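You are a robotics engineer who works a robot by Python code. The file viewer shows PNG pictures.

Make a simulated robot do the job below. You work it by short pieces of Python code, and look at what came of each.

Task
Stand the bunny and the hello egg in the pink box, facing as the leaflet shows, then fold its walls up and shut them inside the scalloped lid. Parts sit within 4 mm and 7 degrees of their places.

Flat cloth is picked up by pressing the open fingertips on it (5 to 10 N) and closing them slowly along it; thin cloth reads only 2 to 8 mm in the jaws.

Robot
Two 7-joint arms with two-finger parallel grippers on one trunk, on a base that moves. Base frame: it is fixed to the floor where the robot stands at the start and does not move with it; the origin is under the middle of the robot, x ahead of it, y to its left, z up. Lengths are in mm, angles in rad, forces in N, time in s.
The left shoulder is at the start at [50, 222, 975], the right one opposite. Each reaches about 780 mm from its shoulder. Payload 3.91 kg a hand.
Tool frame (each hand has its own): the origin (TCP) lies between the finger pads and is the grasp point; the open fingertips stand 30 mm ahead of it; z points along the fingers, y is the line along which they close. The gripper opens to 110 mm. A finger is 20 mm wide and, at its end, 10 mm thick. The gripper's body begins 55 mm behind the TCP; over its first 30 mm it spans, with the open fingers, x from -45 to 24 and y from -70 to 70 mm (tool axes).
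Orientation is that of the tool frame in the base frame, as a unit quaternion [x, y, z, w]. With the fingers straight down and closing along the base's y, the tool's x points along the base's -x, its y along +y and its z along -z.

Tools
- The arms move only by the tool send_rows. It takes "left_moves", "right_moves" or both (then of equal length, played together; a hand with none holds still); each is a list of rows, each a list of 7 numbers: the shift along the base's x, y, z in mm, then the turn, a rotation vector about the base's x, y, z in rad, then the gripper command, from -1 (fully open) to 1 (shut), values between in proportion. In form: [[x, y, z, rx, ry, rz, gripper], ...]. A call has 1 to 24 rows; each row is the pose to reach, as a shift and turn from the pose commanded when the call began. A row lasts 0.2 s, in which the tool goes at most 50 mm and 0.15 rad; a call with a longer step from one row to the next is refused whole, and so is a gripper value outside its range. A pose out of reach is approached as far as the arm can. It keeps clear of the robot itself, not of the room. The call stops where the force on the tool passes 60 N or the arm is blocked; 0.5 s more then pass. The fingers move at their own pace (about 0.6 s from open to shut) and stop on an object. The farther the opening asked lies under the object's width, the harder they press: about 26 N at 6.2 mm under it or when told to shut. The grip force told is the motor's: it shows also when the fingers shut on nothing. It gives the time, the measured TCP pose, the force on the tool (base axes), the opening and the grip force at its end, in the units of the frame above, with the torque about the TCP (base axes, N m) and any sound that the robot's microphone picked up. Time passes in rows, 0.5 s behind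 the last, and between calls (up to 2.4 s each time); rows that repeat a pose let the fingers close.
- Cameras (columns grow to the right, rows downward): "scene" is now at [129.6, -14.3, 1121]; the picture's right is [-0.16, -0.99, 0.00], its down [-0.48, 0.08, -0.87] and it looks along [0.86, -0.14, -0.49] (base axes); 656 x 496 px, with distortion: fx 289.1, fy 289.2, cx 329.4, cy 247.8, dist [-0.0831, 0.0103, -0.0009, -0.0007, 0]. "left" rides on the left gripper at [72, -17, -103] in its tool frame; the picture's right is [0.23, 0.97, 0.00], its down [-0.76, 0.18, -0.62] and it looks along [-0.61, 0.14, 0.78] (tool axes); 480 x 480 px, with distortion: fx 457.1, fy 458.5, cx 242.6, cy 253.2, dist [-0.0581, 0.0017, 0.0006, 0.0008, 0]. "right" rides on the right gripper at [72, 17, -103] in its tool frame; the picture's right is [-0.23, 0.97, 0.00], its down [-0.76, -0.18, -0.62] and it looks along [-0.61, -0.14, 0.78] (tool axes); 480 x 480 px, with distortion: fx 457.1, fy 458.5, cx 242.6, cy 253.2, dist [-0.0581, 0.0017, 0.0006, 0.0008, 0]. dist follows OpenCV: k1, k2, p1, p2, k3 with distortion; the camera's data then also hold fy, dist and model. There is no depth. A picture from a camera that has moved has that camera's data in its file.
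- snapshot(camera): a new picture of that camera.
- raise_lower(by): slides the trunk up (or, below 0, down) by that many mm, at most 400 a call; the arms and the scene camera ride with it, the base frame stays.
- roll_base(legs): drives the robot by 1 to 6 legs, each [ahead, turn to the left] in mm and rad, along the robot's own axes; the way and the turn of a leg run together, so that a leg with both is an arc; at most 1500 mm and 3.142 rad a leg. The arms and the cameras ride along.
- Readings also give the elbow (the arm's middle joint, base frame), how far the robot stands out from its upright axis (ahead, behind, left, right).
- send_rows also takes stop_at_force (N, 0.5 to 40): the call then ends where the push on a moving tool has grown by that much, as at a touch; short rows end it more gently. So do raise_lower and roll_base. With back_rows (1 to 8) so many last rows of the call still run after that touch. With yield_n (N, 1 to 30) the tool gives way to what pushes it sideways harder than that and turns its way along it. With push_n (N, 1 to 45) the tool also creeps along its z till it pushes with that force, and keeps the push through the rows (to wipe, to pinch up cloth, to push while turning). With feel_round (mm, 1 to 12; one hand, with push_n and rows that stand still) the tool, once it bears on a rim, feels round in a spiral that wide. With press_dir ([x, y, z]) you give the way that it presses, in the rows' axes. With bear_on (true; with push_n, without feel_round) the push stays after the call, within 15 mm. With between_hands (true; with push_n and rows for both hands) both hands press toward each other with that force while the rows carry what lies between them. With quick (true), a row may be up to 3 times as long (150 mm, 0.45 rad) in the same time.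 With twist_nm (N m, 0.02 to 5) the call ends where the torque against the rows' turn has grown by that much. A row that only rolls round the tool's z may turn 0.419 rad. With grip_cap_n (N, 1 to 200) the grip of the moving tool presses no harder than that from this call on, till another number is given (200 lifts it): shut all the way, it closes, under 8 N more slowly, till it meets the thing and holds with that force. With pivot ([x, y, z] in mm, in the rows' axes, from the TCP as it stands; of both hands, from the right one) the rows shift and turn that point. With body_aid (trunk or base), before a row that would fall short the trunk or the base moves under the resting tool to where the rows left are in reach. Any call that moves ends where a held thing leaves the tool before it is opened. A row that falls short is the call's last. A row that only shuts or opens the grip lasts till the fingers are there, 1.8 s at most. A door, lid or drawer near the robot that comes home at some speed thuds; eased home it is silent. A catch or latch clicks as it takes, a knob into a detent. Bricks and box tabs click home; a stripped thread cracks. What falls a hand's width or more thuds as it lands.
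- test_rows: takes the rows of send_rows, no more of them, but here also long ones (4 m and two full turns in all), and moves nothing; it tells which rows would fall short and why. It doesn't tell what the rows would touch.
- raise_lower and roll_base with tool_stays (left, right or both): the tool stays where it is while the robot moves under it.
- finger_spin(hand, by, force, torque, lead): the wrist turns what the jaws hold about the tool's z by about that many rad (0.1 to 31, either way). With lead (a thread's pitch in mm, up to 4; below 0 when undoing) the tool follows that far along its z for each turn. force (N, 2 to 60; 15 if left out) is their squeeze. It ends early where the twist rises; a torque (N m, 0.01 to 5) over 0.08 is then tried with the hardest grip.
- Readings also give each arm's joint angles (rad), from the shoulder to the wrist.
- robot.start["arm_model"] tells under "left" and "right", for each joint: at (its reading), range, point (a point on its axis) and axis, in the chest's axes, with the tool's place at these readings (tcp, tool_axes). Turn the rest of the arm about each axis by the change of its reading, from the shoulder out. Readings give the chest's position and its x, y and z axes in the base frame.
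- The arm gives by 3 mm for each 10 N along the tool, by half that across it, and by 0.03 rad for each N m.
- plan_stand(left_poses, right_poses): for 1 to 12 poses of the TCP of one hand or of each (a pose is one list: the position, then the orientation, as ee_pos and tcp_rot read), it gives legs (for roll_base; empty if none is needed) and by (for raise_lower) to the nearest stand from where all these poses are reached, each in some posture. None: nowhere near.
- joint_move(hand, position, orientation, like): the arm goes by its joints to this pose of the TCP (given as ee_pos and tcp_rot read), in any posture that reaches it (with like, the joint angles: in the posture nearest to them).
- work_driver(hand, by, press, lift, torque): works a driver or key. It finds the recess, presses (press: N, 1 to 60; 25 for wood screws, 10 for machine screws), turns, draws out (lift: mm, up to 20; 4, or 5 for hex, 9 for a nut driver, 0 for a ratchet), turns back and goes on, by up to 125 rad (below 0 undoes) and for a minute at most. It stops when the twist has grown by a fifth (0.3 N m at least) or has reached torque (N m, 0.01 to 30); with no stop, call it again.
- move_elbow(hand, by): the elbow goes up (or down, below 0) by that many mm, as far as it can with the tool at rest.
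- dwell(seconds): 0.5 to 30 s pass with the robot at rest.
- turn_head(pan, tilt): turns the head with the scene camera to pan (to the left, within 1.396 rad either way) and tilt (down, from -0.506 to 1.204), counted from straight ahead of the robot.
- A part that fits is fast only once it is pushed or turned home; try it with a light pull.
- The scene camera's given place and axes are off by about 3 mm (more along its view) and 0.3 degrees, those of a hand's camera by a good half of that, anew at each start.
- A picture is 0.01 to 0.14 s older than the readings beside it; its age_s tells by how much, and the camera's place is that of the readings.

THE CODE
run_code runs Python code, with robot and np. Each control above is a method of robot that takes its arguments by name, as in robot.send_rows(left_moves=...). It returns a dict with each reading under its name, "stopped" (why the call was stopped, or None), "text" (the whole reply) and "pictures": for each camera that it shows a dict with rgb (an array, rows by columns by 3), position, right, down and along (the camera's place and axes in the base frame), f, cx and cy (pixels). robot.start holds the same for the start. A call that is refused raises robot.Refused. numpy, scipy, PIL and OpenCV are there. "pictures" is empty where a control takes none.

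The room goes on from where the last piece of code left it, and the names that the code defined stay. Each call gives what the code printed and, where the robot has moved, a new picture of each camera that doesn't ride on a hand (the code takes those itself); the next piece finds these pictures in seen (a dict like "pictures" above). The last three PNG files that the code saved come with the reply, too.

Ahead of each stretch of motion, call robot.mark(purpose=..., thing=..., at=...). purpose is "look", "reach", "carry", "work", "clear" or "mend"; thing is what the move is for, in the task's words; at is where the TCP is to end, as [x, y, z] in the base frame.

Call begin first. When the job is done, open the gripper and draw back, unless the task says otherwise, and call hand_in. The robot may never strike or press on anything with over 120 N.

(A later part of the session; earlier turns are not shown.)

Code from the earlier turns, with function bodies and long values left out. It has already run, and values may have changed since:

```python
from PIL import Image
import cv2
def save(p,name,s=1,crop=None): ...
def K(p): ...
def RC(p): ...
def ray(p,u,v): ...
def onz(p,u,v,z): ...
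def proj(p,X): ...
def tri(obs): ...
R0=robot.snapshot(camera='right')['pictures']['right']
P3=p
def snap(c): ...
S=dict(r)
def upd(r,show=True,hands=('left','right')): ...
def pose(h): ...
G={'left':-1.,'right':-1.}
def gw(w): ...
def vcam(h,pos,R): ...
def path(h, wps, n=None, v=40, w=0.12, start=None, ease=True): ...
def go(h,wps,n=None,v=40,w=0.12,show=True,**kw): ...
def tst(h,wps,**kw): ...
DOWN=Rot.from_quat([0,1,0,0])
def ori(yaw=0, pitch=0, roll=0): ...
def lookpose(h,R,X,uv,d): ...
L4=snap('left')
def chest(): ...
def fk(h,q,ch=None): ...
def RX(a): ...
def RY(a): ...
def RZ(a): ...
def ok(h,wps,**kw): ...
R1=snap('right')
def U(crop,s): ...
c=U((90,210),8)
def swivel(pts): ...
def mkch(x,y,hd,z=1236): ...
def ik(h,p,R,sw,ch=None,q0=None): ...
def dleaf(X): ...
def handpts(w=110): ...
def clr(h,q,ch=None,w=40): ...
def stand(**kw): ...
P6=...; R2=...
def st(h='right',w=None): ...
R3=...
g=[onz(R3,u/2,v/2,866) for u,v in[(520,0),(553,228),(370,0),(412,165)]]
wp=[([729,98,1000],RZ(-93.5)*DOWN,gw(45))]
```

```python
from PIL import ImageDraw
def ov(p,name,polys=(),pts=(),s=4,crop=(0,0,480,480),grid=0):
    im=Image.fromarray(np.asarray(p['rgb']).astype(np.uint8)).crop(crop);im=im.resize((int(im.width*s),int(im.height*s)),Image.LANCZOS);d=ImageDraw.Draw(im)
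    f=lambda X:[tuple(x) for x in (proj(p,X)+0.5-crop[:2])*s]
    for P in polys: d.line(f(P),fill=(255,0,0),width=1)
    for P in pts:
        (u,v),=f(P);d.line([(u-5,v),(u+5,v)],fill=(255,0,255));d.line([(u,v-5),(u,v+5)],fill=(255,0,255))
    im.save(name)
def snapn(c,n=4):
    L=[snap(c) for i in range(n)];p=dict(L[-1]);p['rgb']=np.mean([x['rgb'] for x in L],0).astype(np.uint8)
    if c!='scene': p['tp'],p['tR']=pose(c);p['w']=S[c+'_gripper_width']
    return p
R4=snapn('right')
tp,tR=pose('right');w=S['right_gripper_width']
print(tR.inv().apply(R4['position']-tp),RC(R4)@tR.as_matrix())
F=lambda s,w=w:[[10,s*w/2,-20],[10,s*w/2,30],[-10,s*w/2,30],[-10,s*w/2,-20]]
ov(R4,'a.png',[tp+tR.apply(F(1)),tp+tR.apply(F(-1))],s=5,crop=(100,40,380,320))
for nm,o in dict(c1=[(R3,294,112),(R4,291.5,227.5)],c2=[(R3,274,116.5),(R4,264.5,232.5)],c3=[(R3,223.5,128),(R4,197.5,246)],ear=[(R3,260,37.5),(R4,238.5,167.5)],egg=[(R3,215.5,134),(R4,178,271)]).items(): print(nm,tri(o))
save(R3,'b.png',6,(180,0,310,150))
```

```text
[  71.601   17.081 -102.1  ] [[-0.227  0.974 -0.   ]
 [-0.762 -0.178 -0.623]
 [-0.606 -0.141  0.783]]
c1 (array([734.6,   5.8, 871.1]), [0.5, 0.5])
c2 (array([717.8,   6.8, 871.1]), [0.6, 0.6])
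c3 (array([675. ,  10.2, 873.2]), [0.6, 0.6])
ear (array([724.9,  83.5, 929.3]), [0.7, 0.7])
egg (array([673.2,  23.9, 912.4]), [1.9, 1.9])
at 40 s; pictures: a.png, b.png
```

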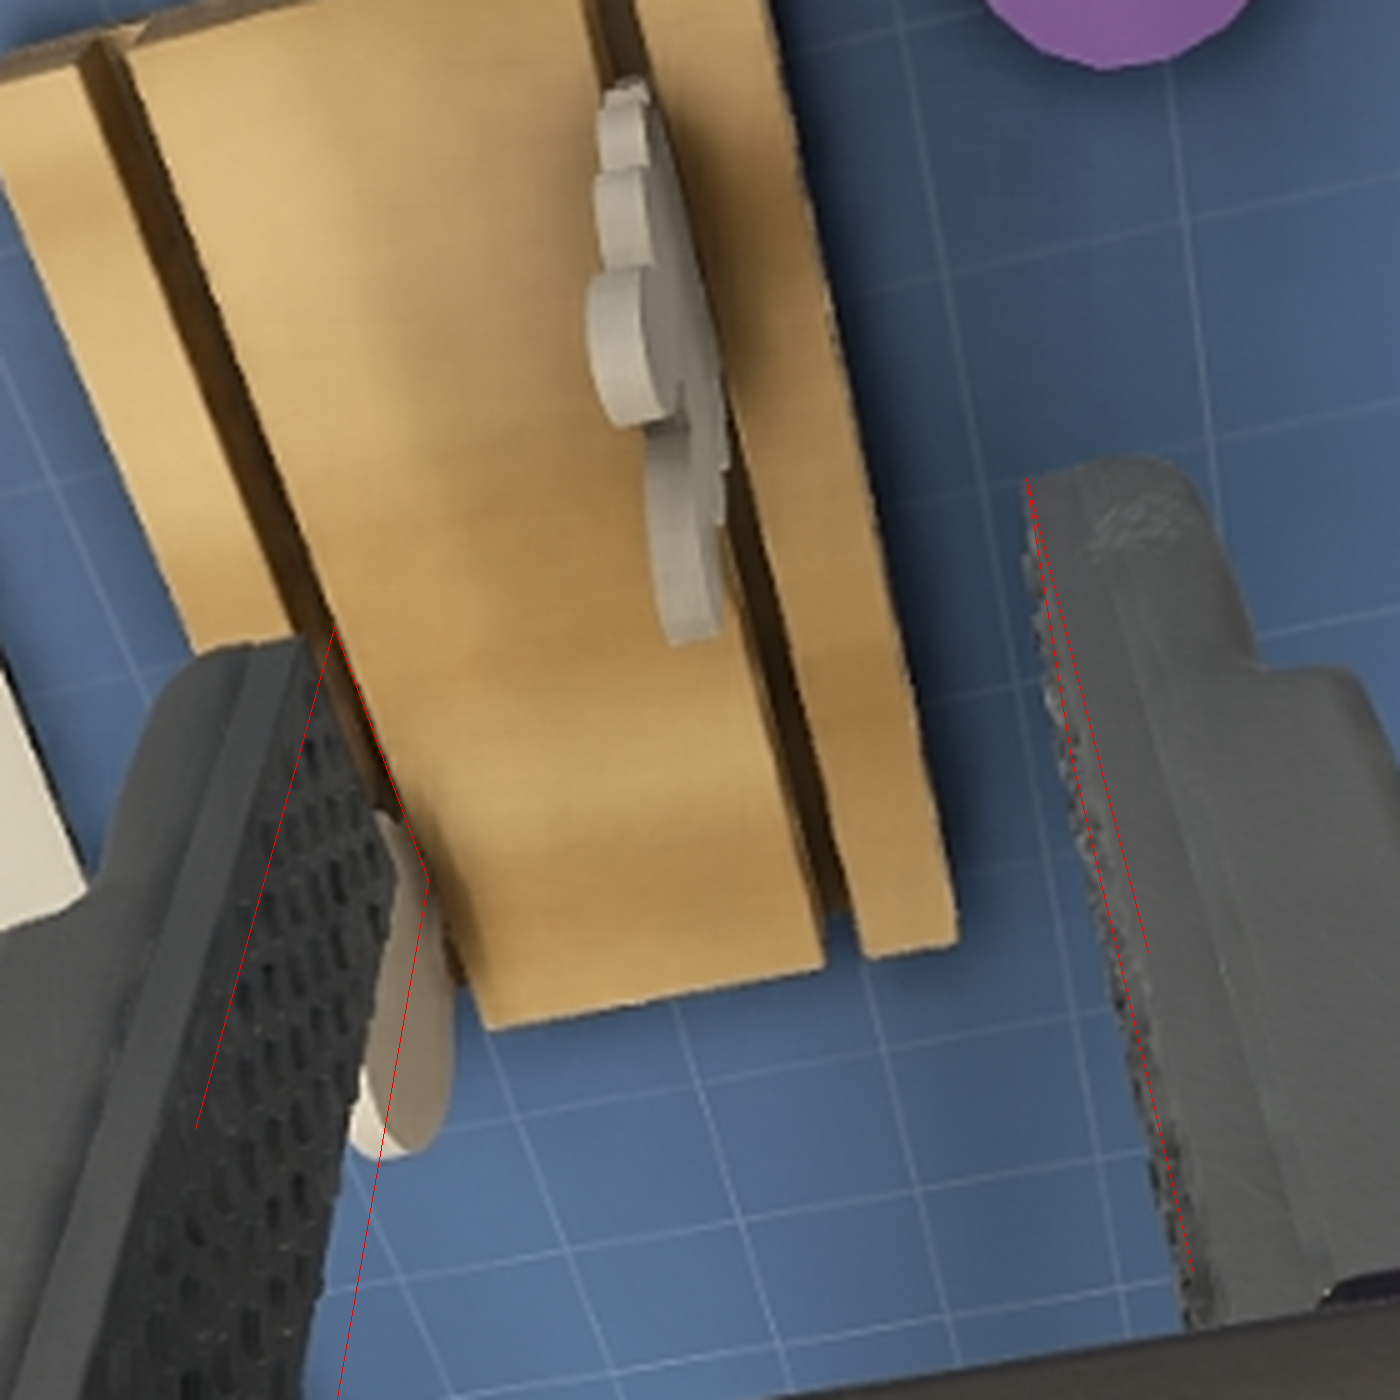

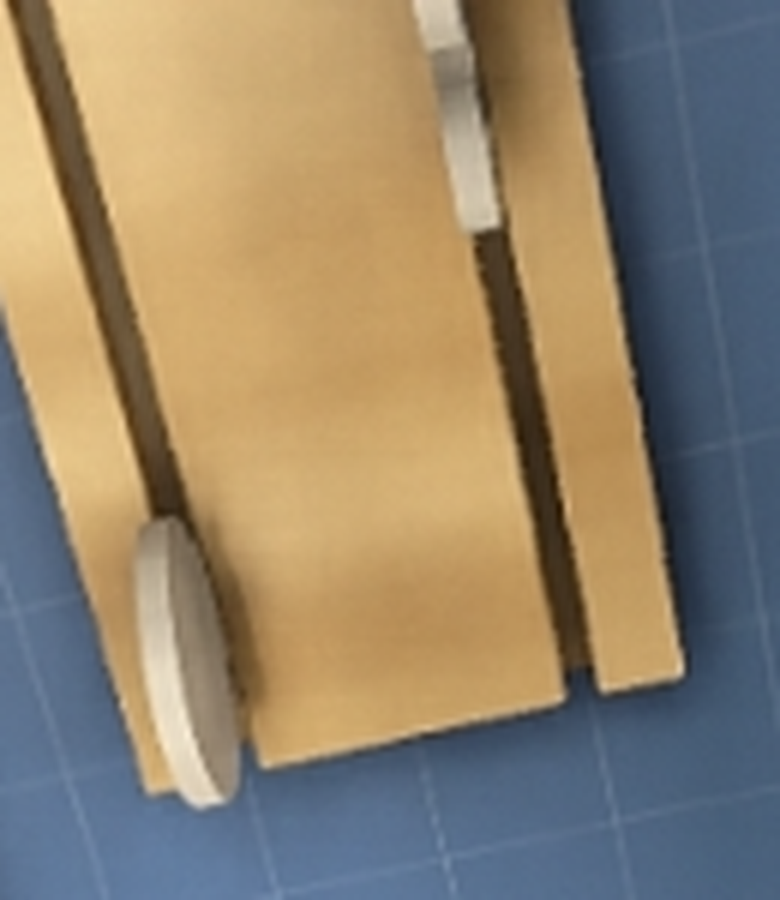

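```python
a=U((100,40),5)
g=[onz(R4,*a(*uv),871.5) for uv in[(580,0),(826,968),(636,0),(868,958)]];print(np.array(g))
print([np.degrees(np.arctan2(g[i][0]-g[i+1][0],g[i][1]-g[i+1][1])) for i in(0,2)])
g2=[onz(R4,*a(*uv),871.5) for uv in[(127,52),(490,1030),(76,65),(292,640)]];print(np.array(g2))
print([np.degrees(np.arctan2(g2[i][0]-g2[i+1][0],g2[i][1]-g2[i+1][1])) for i in(0,2)])
for z in(922,926,930): print(z,[onz(R4,*a(*uv),z).round(1) for uv in[(617,428),(670,418),(672,645),(720,635)]])
print('tab near end',onz(R4,*a(628,82),871.5))
def rectv(p,o,ex,ey,W,H,s=8):
    u,v=np.meshgrid(np.arange(int(W*s))/s-W/2,H/2-np.arange(int(H*s))/s)
    X=np.array(o)+u[...,None]*np.array(ex)+v[...,None]*np.array(ey);m=proj(p,X.reshape(-1,3)).reshape(*u.shape,2).astype(np.float32)
    im=cv2.remap(np.asarray(p['rgb']).astype(np.uint8),m[...,0],m[...,1],cv2.INTER_CUBIC)
    im=Image.fromarray(im);d=ImageDraw.Draw(im)
    for i in range(-int(W/20),int(W/20)+1):
        for j in range(-int(H/20),int(H/20)+1):
            x,y=(W/2+10*i)*s,(H/2+10*j)*s;k=6 if i==j==0 else 2;d.line([(x-k,y),(x+k,y)],fill=(255,0,0));d.line([(x,y-k),(x,y+k)],fill=(255,0,0))
    return im
def hcat(ims,name):
    o=Image.new('RGB',(sum(i.width for i in ims),max(i.height for i in ims)));x=0
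    for i in ims:o.paste(i,(x,0));x+=i.width
    o.save(name)
ey=RZ(-4).apply([0,-1,0])
hcat([rectv(L4,[728.5,97,895],ey,[0,0,1],60,90),rectv(R2,[727,97,895],ey,[0,0,1],60,90),rectv(R4,[727.6,97,895],ey,[0,0,1],60,90)],'a.png')
```

```text
[[724.267 122.55  871.5  ]
 [717.296   6.876 871.5  ]
 [729.332 121.013 871.5  ]
 [722.661   6.858 871.5  ]]
[np.float64(3.448572146086148), np.float64(3.344464052610719)]
[[681.171 130.943 871.5  ]
 [674.043   9.767 871.5  ]
 [675.937 131.333 871.5  ]
 [671.707  67.873 871.5  ]]
[np.float64(3.366639199969949), np.float64(3.812920622819679)]
922 [array([722.6, 100.6, 922. ]), array([727.1, 100.2, 922. ]), array([721. ,  80.3, 922. ]), array([725.3,  80.1, 922. ])]
926 [array([723.3, 102.2, 926. ]), array([727.6, 101.8, 926. ]), array([721.7,  82.4, 926. ]), array([725.9,  82.1, 926. ])]
930 [array([724. , 103.8, 930. ]), array([728.2, 103.4, 930. ]), array([722.4,  84.4, 930. ]), array([726.5,  84.1, 930. ])]
tab near end [726.299 114.082 871.5  ]
at 40 s; pictures: a.png
```

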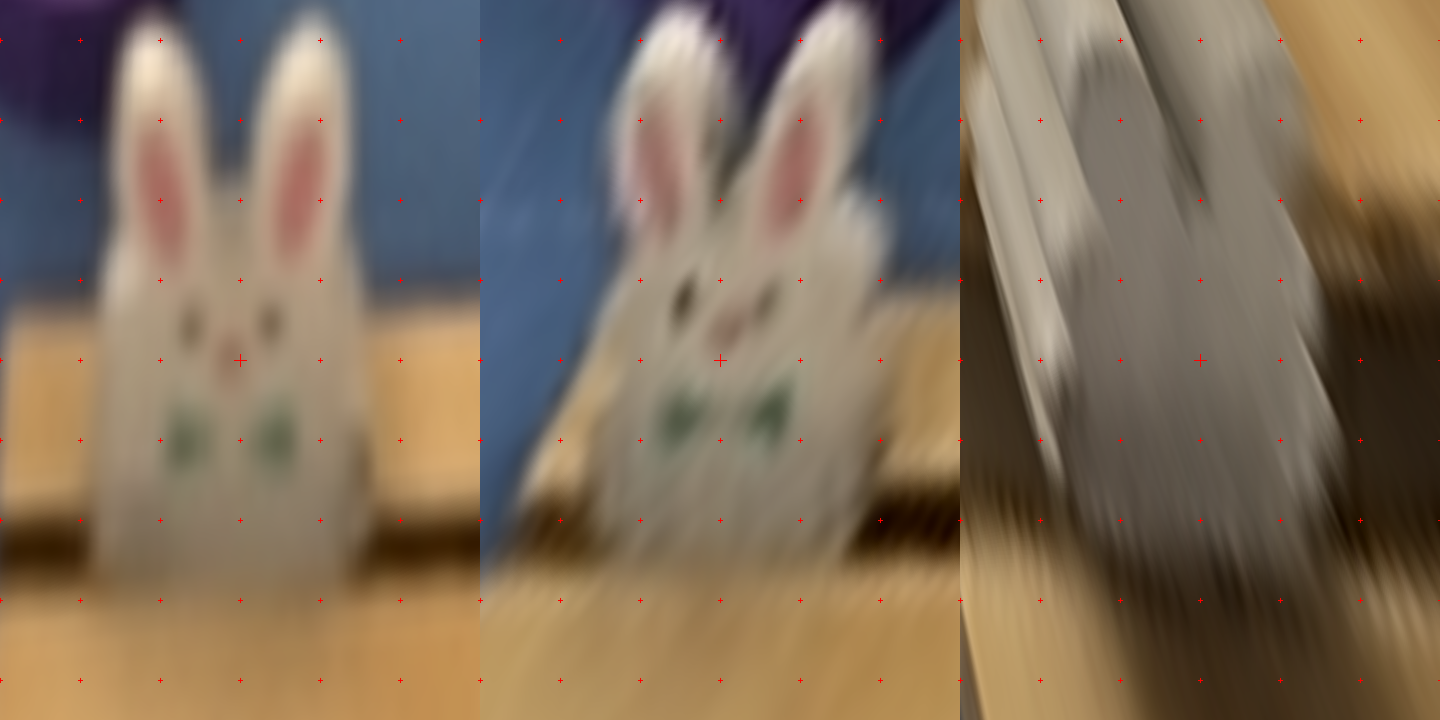

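```python
def rel(h,steps,**kw):
    p,R=pose(h);return go(h,[(p+np.array(s[0]),(s[1]*R if len(s)>1 and s[1] is not None else None),s[2] if len(s)>2 else None) for s in steps],**kw)
def grip(h,g,n=1,**kw):
    G[h]=g;return upd(robot.send_rows(**{h+'_moves':[[0,0,0,0,0,0,g]]*n},**kw),True,(h,))
robot.mark(purpose='reach',thing='bunny',at=[726.5,97.5,924])
rel('right',[([-4,-2.5,-30],),([-4,-2.5,-75],None,gw(26))],v=20);st()
R5=snapn('right');save(R5,'r.png',2)
print(R5['tR'].inv().apply(R5['position']-R5['tp']))
```

```text
t 40.9 stopped: None ["right joints allow a turn about the tool's z of: [3.316, -2.618]"]
  right [727.6, 96.3, 921.8] [0.728, 0.685, -0.001, 0.0] F [-0.2, 0.1, 0.2] T [0.0, -0.03, 0.02] w 26.4 g 0.2
  q [1.562, 0.394, -2.147, 0.826, -1.157, 1.152, -0.283] elbow [622.3, -148.5, 1224.7] {'upper': 43, 'fore': 53, 'wrist': 80, 'hand': 86, 'sw': -59} chest z 1233.7
[  73.525   16.912 -101.931]
at 41 s; pictures: scene, r.png
```

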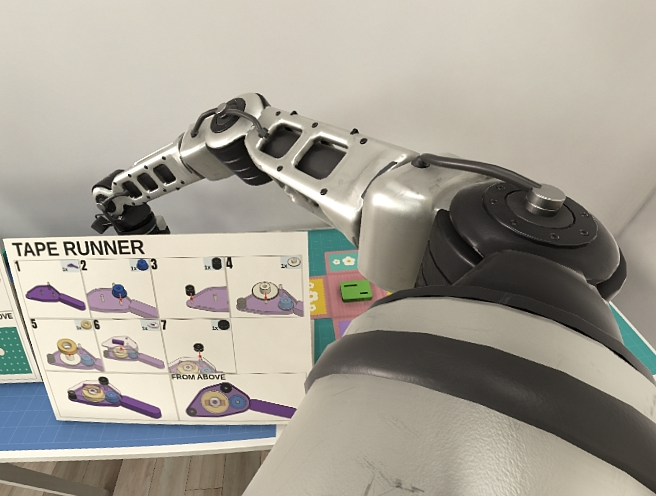

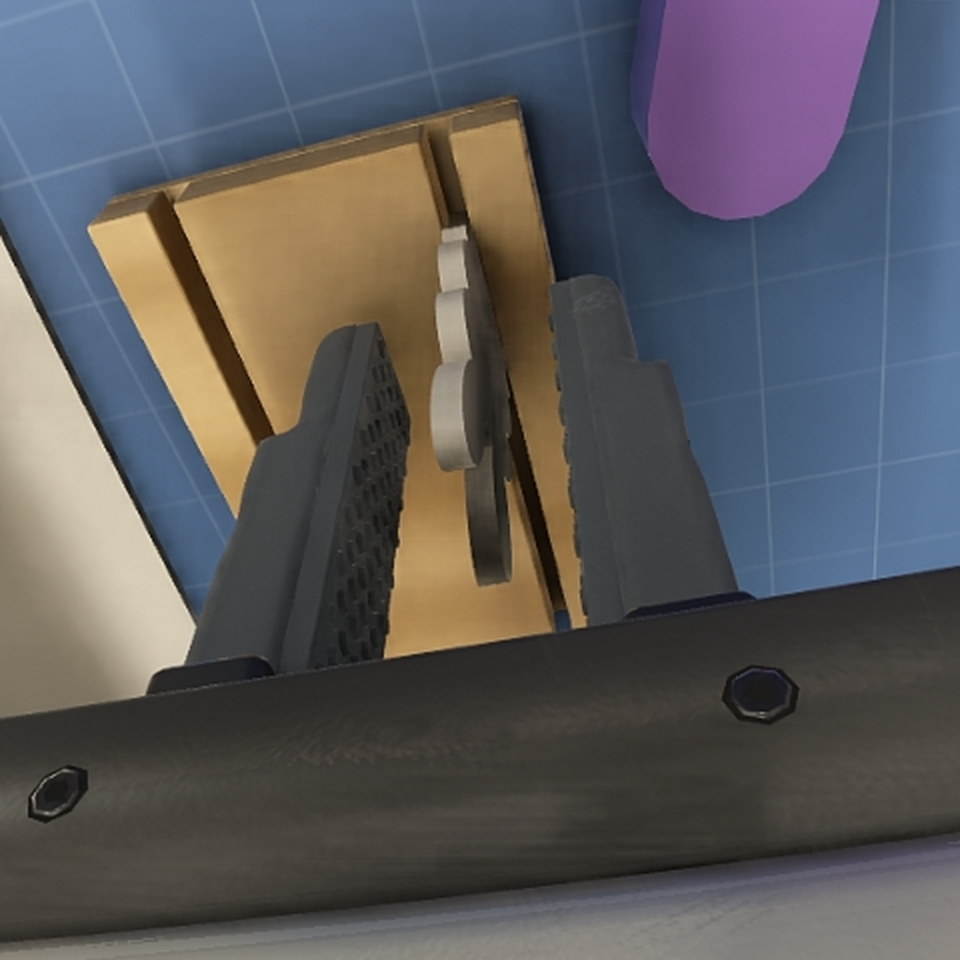

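```python
Rn=np.array([[-0.2274,0.9738,0],[-0.7618,-0.1779,-0.6229],[-0.6066,-0.1416,0.7823]])
TC=dict(position=np.array([72,17,-103.]),right=Rn[0],down=Rn[1],along=Rn[2],f=457.1,fy=458.5,cx=242.6,cy=253.2,dist=R0['dist'])
H=lambda u,v:(u/2-0.5,v/2-0.5)
print('tips',[onz(TC,*H(*uv),30).round(2) for uv in[(377,323),(410,420),(552,283)]])
print('tips open',[onz(TC,*H(*uv),30).round(2) for uv in[(140,376),(187,465),(823,230)]])
print('tips 70',[onz(TC,*H(*uv),30).round(2) for uv in[(249,351),(292,443),(690,255)]])
print('groove',[onz(TC,*H(*uv),50.5).round(2) for uv in[(416,141),(452,133),(556,630),(572,625)]])
print('ear',[onz(TC,*H(*uv),-9).round(2) for uv in[(440,472),(478,464),(476,586),(511,580)]])
print(tri([(R5,*H(416,141)),(R4,*H(425,55))]),tri([(R5,*H(88,228)),(R4,*H(187,119))]),tri([(R5,*H(517,117)),(R4,*H(497,38))]))
print(R5['position'])
```

```text
tips [array([  9.67, -15.59,  30.  ]), array([ -9.36, -15.53,  30.  ]), array([10.03, 13.08, 30.  ])]
tips open [array([  9.64, -57.48,  30.  ]), array([ -9.32, -57.48,  30.  ]), array([ 9.44, 54.76, 30.  ])]
tips 70 [array([  9.72, -37.65,  30.  ]), array([ -9.2 , -37.19,  30.  ]), array([ 9.84, 34.59, 30.  ])]
groove [array([30.24, -4.59, 50.5 ]), array([30.12,  1.47, 50.5 ]), array([-87.43,  -2.98,  50.5 ]), array([-86.62,   1.05,  50.5 ])]
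ear [array([ 6.06, -4.45, -9.  ]), array([ 6.17,  0.57, -9.  ]), array([-14.32,  -4.63,  -9.  ]), array([-14.32,   0.42,  -9.  ])]
(array([723.9, 127.4, 866.9]), [0.0, 0.0]) (array([663.4, 131.1, 868.4]), [0.2, 0.2]) (array([741.1, 125.6, 864.1]), [0.1, 0.1])
[ 749.1  168.8 1023.6]
at 41 s; pictures: none, as the robot has not moved
```

```python
TC['position']=np.array([72,18.3,-103.])
grip('right',1.0)
R6=snapn('right')
robot.mark(purpose='carry',thing='bunny',at=[672,-298,925])
if 1.5<S['right_gripper_width']<7 and np.linalg.norm(S['right_wrist_force'])<10:
    rel('right',[([0,0,30],),([0,-15,75],)],v=25);st()
R7=snapn('right')
hcat([Image.fromarray(x['rgb']).crop((120,30,380,350)).resize((780,960),Image.LANCZOS) for x in(R6,R7)],'r.png')
a=U((130,150),6);b=U((300,220),10)
print('long slot',tri([(R1,*a(657,603)),(P3,*b(280,392)),(P6,350,285)]),'short',tri([(R1,*a(553,549)),(P3,*b(400,420)),(P6,364,292.5)]))
```

```text
t 41.5 stopped: None ["right joints allow a turn about the tool's z of: [3.316, -2.618]"]
  right [728.1, 97.0, 922.4] [0.728, 0.685, -0.001, 0.0] F [0.1, 0.5, 0.0] T [-0.01, 0.04, -0.02] w 3.6 g 26.0
t 42.9 stopped: None ["right joints allow a turn about the tool's z of: [3.316, -2.793]"]
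  right [727.4, 81.4, 997.6] [0.728, 0.685, -0.001, -0.001] F [-0.3, -1.2, 0.6] T [-0.01, 0.04, 0.0] w 3.6 g 26.3
  q [1.747, 0.51, -2.138, 1.033, -1.173, 1.251, -0.213] elbow [633.6, -180.4, 1271.1] {'upper': 80, 'fore': 97, 'wrist': 82, 'hand': 54, 'sw': -62} chest z 1233.6
long slot (array([ 668.9, -298.4,  865.7]), [2.3, 1.2, 2.2]) short (array([ 643.7, -322.8,  865.6]), [1.8, 1.7, 1.9])
at 43 s; pictures: scene, r.png
```

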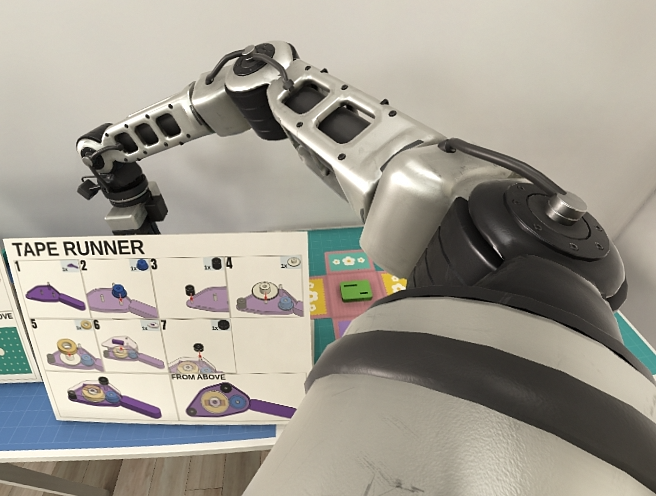

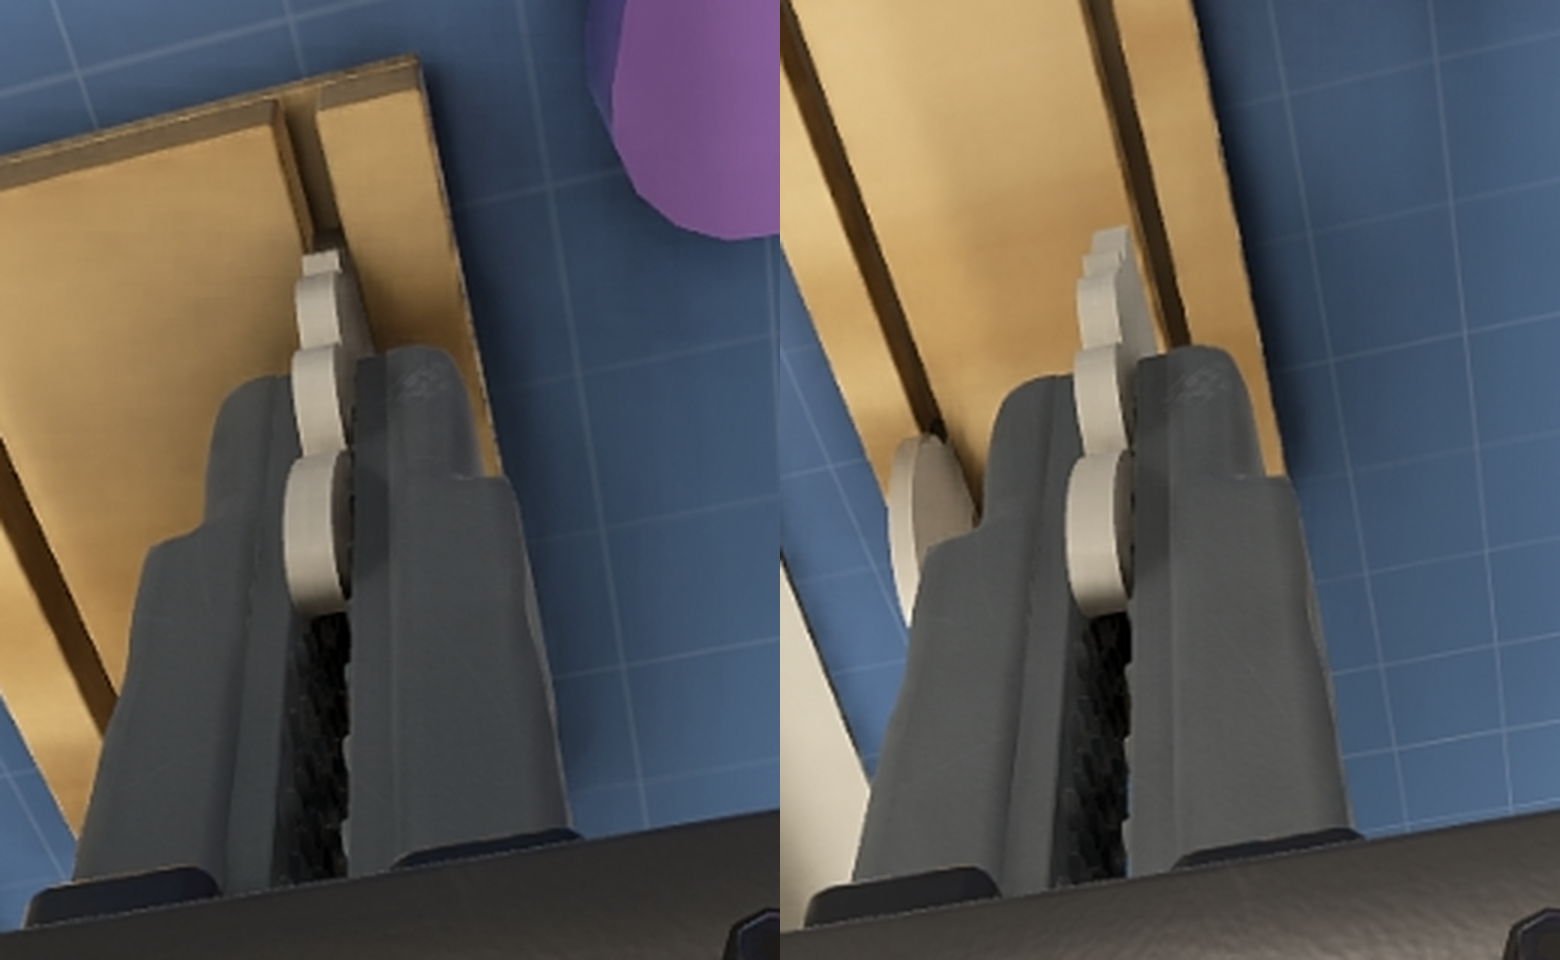

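```python
wp=[([712,-100,997],),([670,-298,985],)]
if ok('right',wp):
    go('right',wp,v=35);st()
    R8=snapn('right');save(R8,'r.png',2);P7=snapn('scene');save(P7,'s.png',8,(300,210,420,330))
```

```text
t 45.8 stopped: None ["right joints allow a turn about the tool's z of: [3.491, -2.618]"]
  right [666.6, -301.3, 984.6] [0.728, 0.685, -0.001, -0.001] F [0.4, 0.2, 0.5] T [-0.01, -0.02, 0.0] w 3.6 g 25.8
  q [1.92, 1.974, -2.046, 2.175, -1.766, 1.524, -0.391] elbow [525.7, -549.8, 1190.1] {'upper': 184, 'fore': 108, 'wrist': 97, 'hand': 70, 'sw': -93} chest z 1234.0
at 46 s; pictures: scene, r.png, s.png
```

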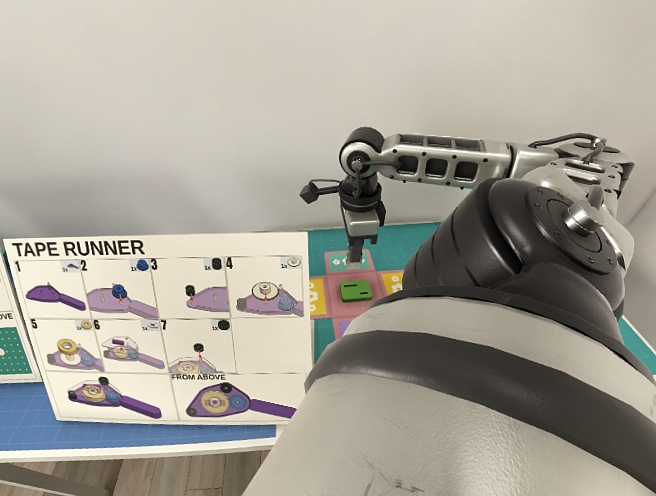

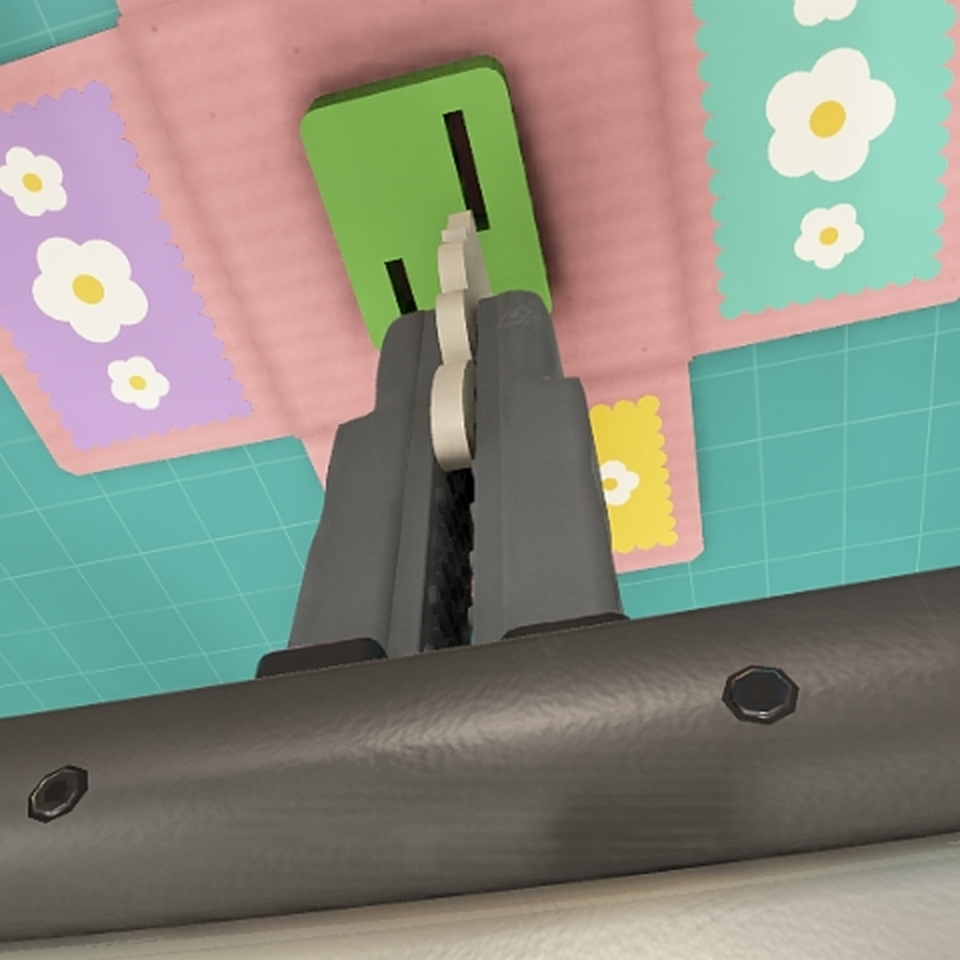

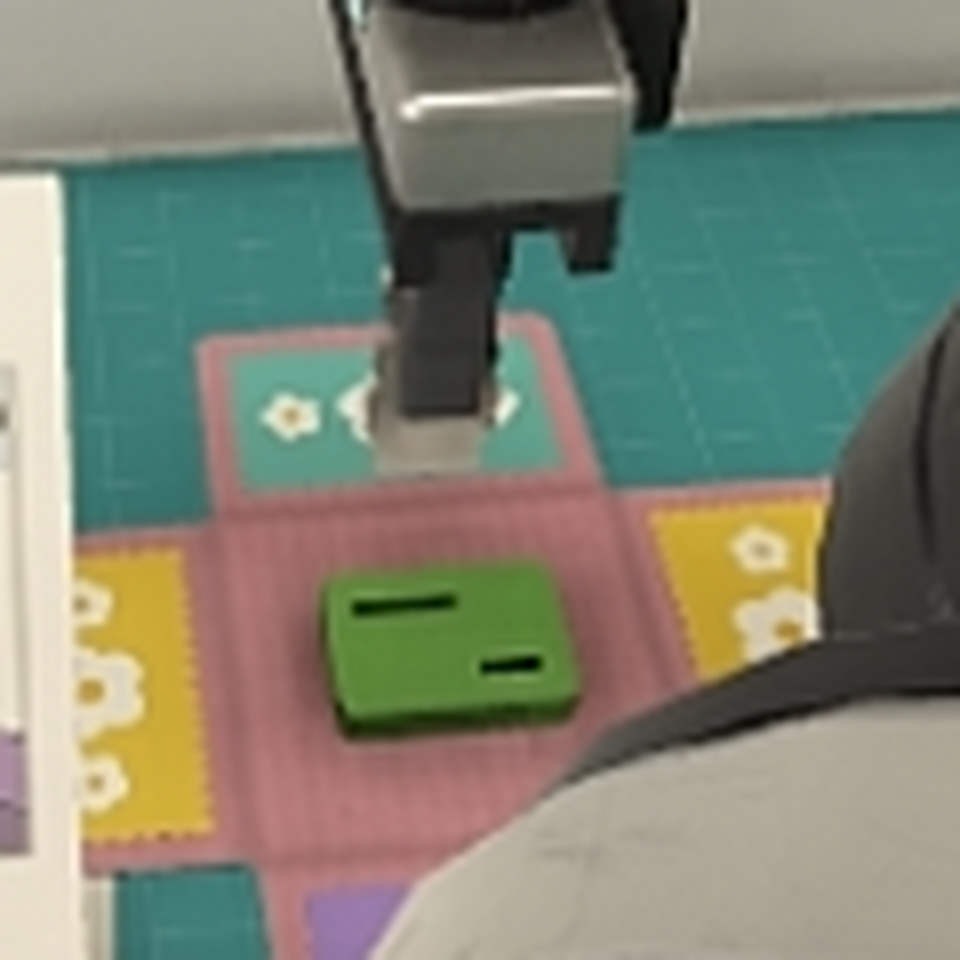

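```python
a=U((130,150),6);s_=U((300,210),8)
print('front flower',tri([(R8,*H(88,289)),(R1,*a(547,256)),(R0,*c(983,840))]),'back flower',tri([(R8,*H(827,119)),(R1,*a(672,802))]))
print('slot',tri([(R8,*H(467,172)),(R1,*a(657,603))]),tri([(R8,*H(467,172)),(P7,*s_(404,605))]))
print('cam',R8['position'],R8['tR'].inv().apply(R8['position']-R8['tp']))
for z in(118,120,122): print(z,[onz(TC,*H(*uv),z).round(1)[:2] for uv in[(443,113),(462,110),(489,229),(384,262),(402,258)]])
def onplane(p,u,v,o,n):
    a_,d=ray(p,u,v);return a_+d*((np.array(o)-a_)@n)/(d@n)
tp,tR=pose('right');n_=tR.apply([0,1,0])
print('head: tab',[tR.inv().apply(onplane(P7,*s_(*uv),tp-2*n_,n_)-tp).round(1) for uv in[(381,474),(479,468)]],'finger',[tR.inv().apply(onplane(P7,*s_(*uv),tp-12*n_,n_)-tp).round(1) for uv in[(406,418),(478,414)]])
print('head: slot',[tR.inv().apply(onz(P7,*s_(*uv),865.5)-tp).round(1) for uv in[(353,608),(455,602),(481,668),(541,663)]])
for z in(64,66,68,70): print(z,[onz(TC,120+u/3-.5,30+v/3-.5,z).round(1)[:2] for uv in[0] for u,v in[(1096-780,231),(1127-780,227)]])
save(R8,'a.png',8,(180,30,290,160))
```

```text
front flower (array([ 554.5, -302.1,  861.1]), [2.3, 1.0, 1.2]) back flower (array([ 750.6, -314.3,  857.4]), [1.3, 1.3])
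slot (array([ 663.7, -298. ,  872. ]), [1.5, 1.5]) (array([ 663.4, -296. ,  870.8]), [0.8, 0.8])
cam [ 689.  -229.6 1088. ] [  72.92    17.706 -103.457]
118 [array([16.6, -5. ]), array([16.2, -0.5]), array([-13.1,  -0.9]), array([-15.5, -29. ]), array([-15.5, -24.2])]
120 [array([16.1, -5.2]), array([15.7, -0.7]), array([-13.9,  -1. ]), array([-16.3, -29.4]), array([-16.3, -24.6])]
122 [array([15.6, -5.4]), array([15.2, -0.8]), array([-14.7,  -1.2]), array([-17.1, -29.8]), array([-17.1, -25. ])]
head: tab [array([14.2, -2. , 62. ]), array([-11.6,  -2. ,  62.8])] finger [array([ 10.8, -12. ,  31.7]), array([ -7.2, -12. ,  32.3])]
head: slot [array([ 19.1,   1.3, 119.1]), array([ -9.3,   0.3, 119.1]), array([-12.3, -23.3, 119.2]), array([-28.7, -23.4, 119.2])]
64 [array([12.1, -2.5]), array([11.8,  1.4])]
66 [array([11.4, -2.8]), array([11. ,  1.2])]
68 [array([10.7, -3. ]), array([10.3,  1. ])]
70 [array([10. , -3.3]), array([9.6, 0.8])]
at 46 s; pictures: a.png
```

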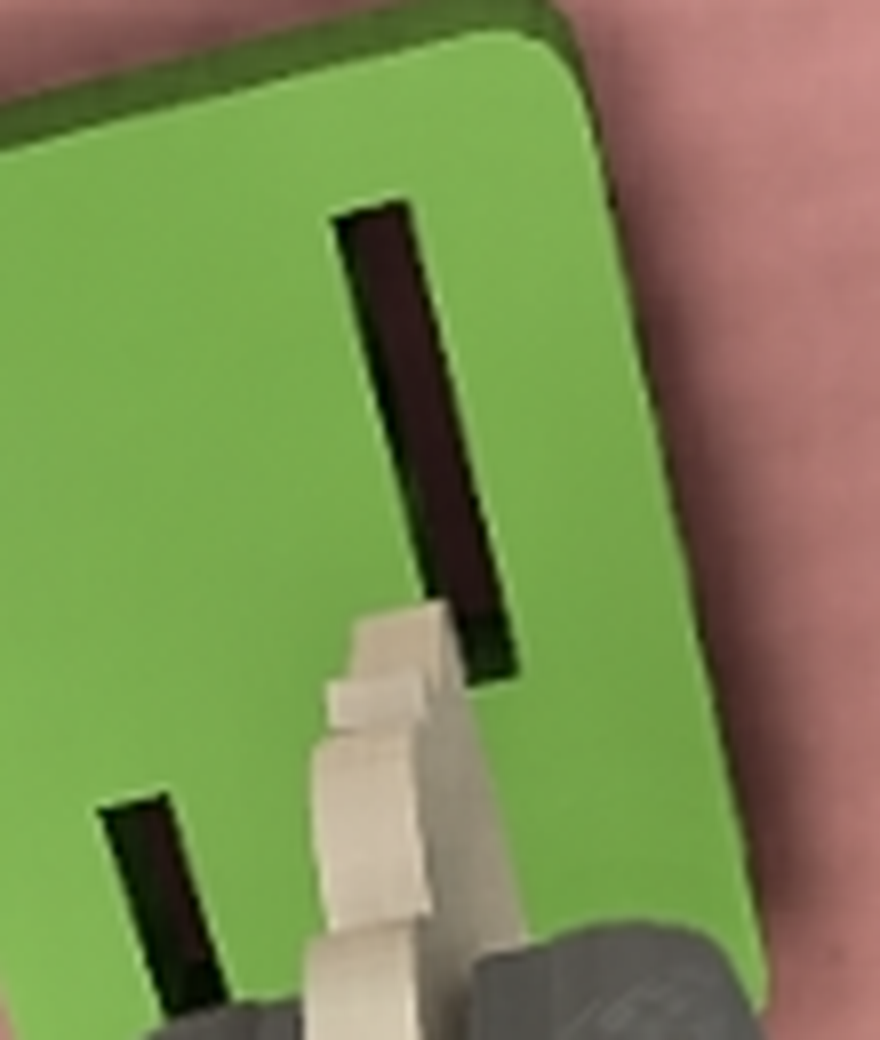

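```python
for z in(850,855,860):
    print(z,np.linalg.norm(onz(R8,*H(88,289),z)-onz(R8,*H(827,119),z)),np.linalg.norm(onz(R1,*a(547,256),z)-onz(R1,*a(672,802),z)))
e=U((180,30),8)
for z in(112,114,116): print(z,[onz(TC,*e(*uv),z).round(1)[:2] for uv in[(328,218),(408,198),(521,675),(468,688)]])
for z in(58,60,62): print(z,[onz(TC,*e(*uv),z).round(1)[:2] for uv in[(354,620),(446,599),(530,935)]])
rel('right',[([-2,2,-40],)],v=15)
R9=snapn('right');save(R9,'a.png',8,(180,60,290,190));P8=snapn('scene');save(P8,'s.png',12,(325,245,395,315))
print(R9['position'])
```

```text
850 204.28468947898048 196.90924640125428
855 199.99299432185907 195.33699116010726
860 195.70129916473758 193.76473591896035
112 [array([17.8, -4.6]), array([17.9,  0. ]), array([-10.8,  -0. ]), array([-10.9,  -3.4])]
114 [array([17.3, -4.8]), array([17.4, -0.1]), array([-11.6,  -0.2]), array([-11.7,  -3.6])]
116 [array([16.8, -5.1]), array([16.9, -0.3]), array([-12.4,  -0.4]), array([-12.4,  -3.8])]
58 [array([14.2, -2.2]), array([14.2,  2.1]), array([-2.6,  2.1])]
60 [array([13.5, -2.4]), array([13.5,  1.9]), array([-3.5,  1.9])]
62 [array([12.8, -2.7]), array([12.8,  1.7]), array([-4.5,  1.7])]
t 47.1 stopped: None ["right joints allow a turn about the tool's z of: [3.665, -2.618]"]
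  right [666.1, -296.4, 947.2] [0.729, 0.685, -0.001, -0.001] F [-1.2, -0.6, 0.7] T [0.01, -0.01, -0.03] w 3.6 g 25.7
[ 687.  -225.7 1049.6]
at 47 s; pictures: scene, a.png, s.png
```

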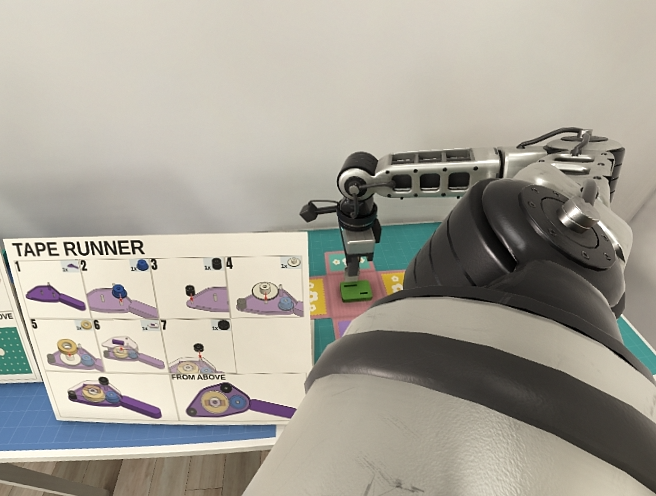

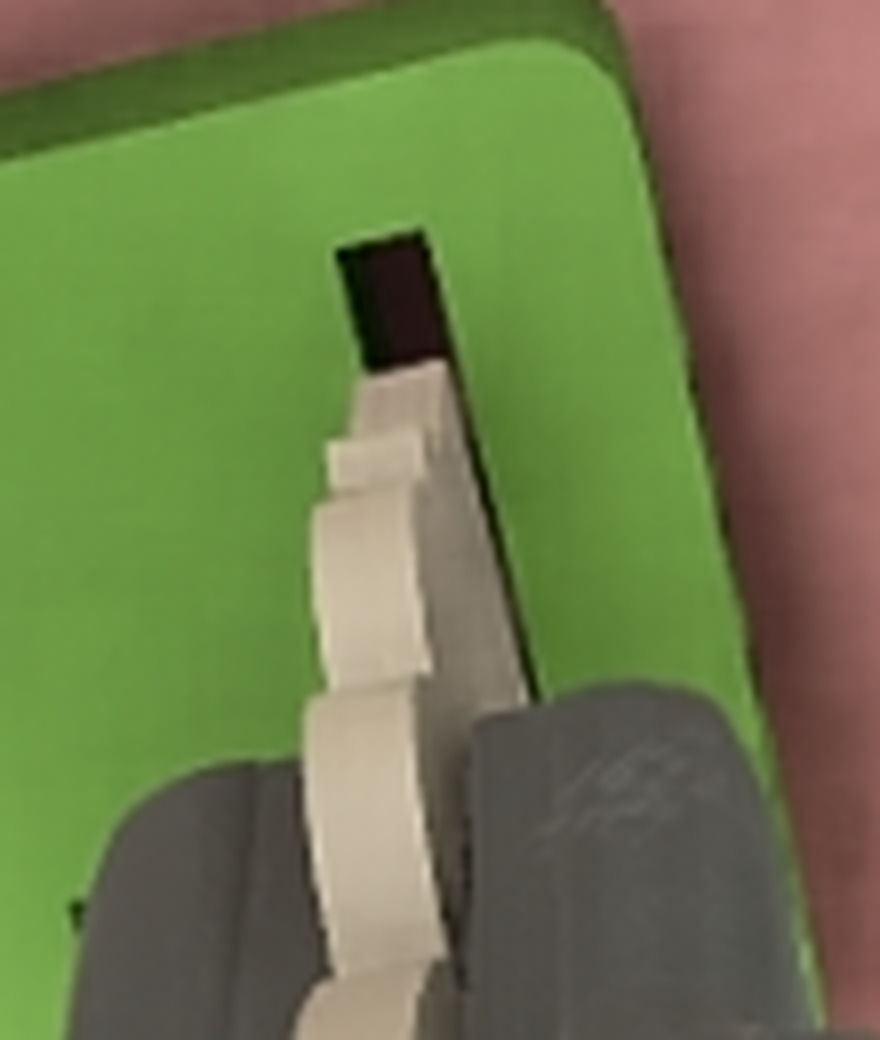

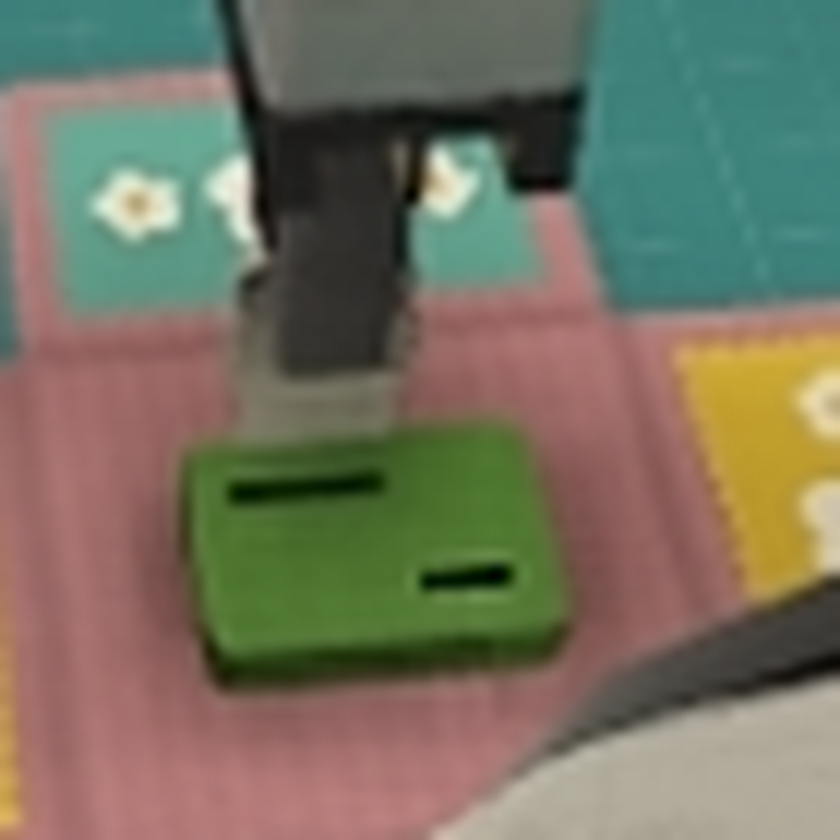

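```python
e2=U((180,60),8)
print(tri([(R8,*e(328,218)),(R9,*e2(333,248))]),tri([(R8,*e(408,198)),(R9,*e2(425,226))]),tri([(R8,*e(96,808)),(R9,*e2(67,903))]))
for z in(68,70,72,74,76): print(z,[onz(TC,*e2(*uv),z).round(1)[:2] for uv in[(333,248),(425,226),(543,700)]])
s2=U((325,245),12);tp,tR=pose('right');n_=tR.apply([0,1,0])
print('head: tab',[tR.inv().apply(onplane(P8,*s2(*uv),tp-2*n_,n_)-tp).round(1) for uv in[(243,443),(392,433)]],'slot',[tR.inv().apply(onplane(P8,*s2(*uv),tp,n_)-tp).round(1) for uv in[(226,495),(384,483)]])
```

```text
(array([ 660.6, -284. ,  864.8]), [0.6, 0.6]) (array([ 665.3, -284.4,  864.1]), [0.6, 0.6]) (array([ 636.3, -312. ,  871.3]), [0.6, 0.6])
68 [array([17. , -2.8]), array([17. ,  1.6]), array([-7.7,  1.7])]
70 [array([16.4, -3.1]), array([16.4,  1.4]), array([-8.6,  1.5])]
72 [array([15.7, -3.3]), array([15.7,  1.2]), array([-9.5,  1.3])]
74 [array([15.1, -3.6]), array([15.1,  1. ]), array([-10.5,   1.1])]
76 [array([14.4, -3.8]), array([14.5,  0.8]), array([-11.4,   0.9])]
head: tab [array([12.9, -2. , 63.4]), array([-14.3,  -2. ,  64.2])] slot [array([15.2, -0. , 80. ]), array([-14.3,   0. ,  80.5])]
at 47 s; pictures: none, as the robot has not moved
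```

```python
rel('right',[([-1.0,0.9,-11],)],v=8)
R10=snapn('right');save(R10,'a.png',12,(205,85,265,155));P9=snapn('scene');save(P9,'s.png',12,(325,245,395,315))
print(R10['position'])
```

```text
t 48.0 stopped: None ["right joints allow a turn about the tool's z of: [3.316, -2.618]"]
  right [665.3, -296.6, 934.5] [0.728, 0.685, -0.001, -0.001] F [0.0, 0.1, 0.3] T [0.0, -0.01, 0.0] w 3.6 g 26.2
[ 688.1 -225.1 1036.7]
at 48 s; pictures: scene, a.png, s.png
```

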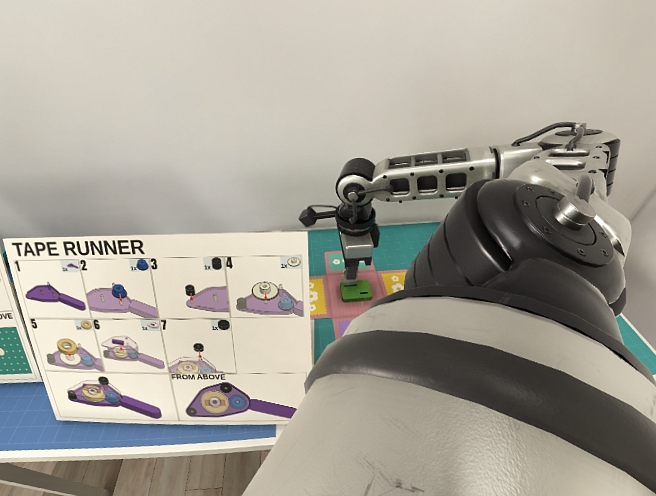

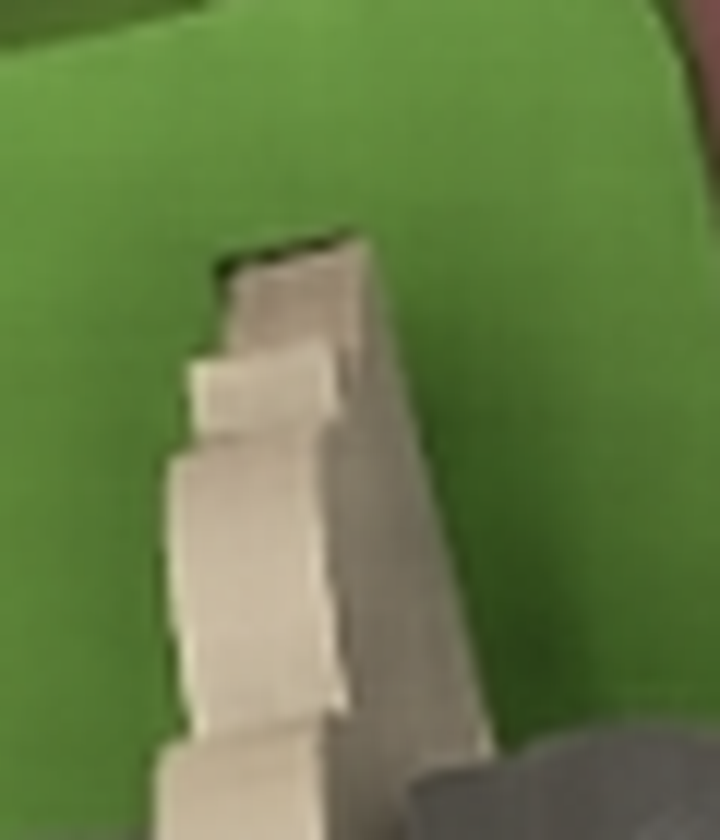

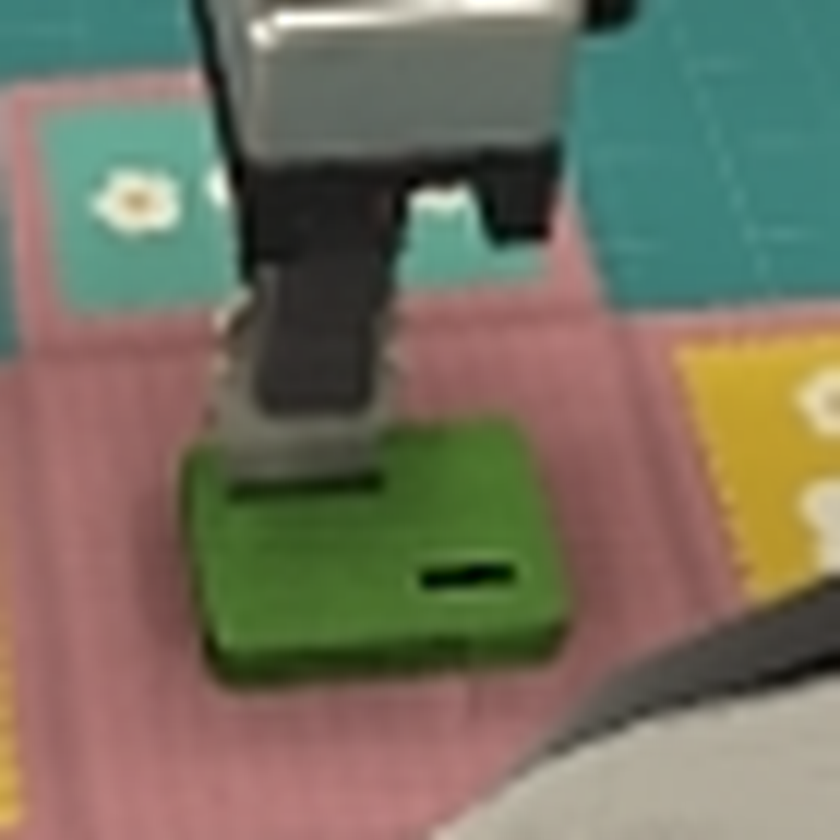

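```python
rel('right',[([-0.95,-0.9,-3],)],n=2)
R11=snapn('right');save(R11,'a.png',12,(205,85,265,155));P9=snapn('scene');save(P9,'s.png',12,(325,245,395,315))
print(R11['position'])
```

```text
t 48.7 stopped: None ["right joints allow a turn about the tool's z of: [3.665, -2.618]"]
  right [665.3, -295.5, 931.7] [0.728, 0.685, -0.002, -0.001] F [-0.3, 0.1, 0.1] T [0.0, 0.01, 0.01] w 3.6 g 26.0
[ 686.8 -224.8 1035.2]
at 49 s; pictures: scene, a.png, s.png
```

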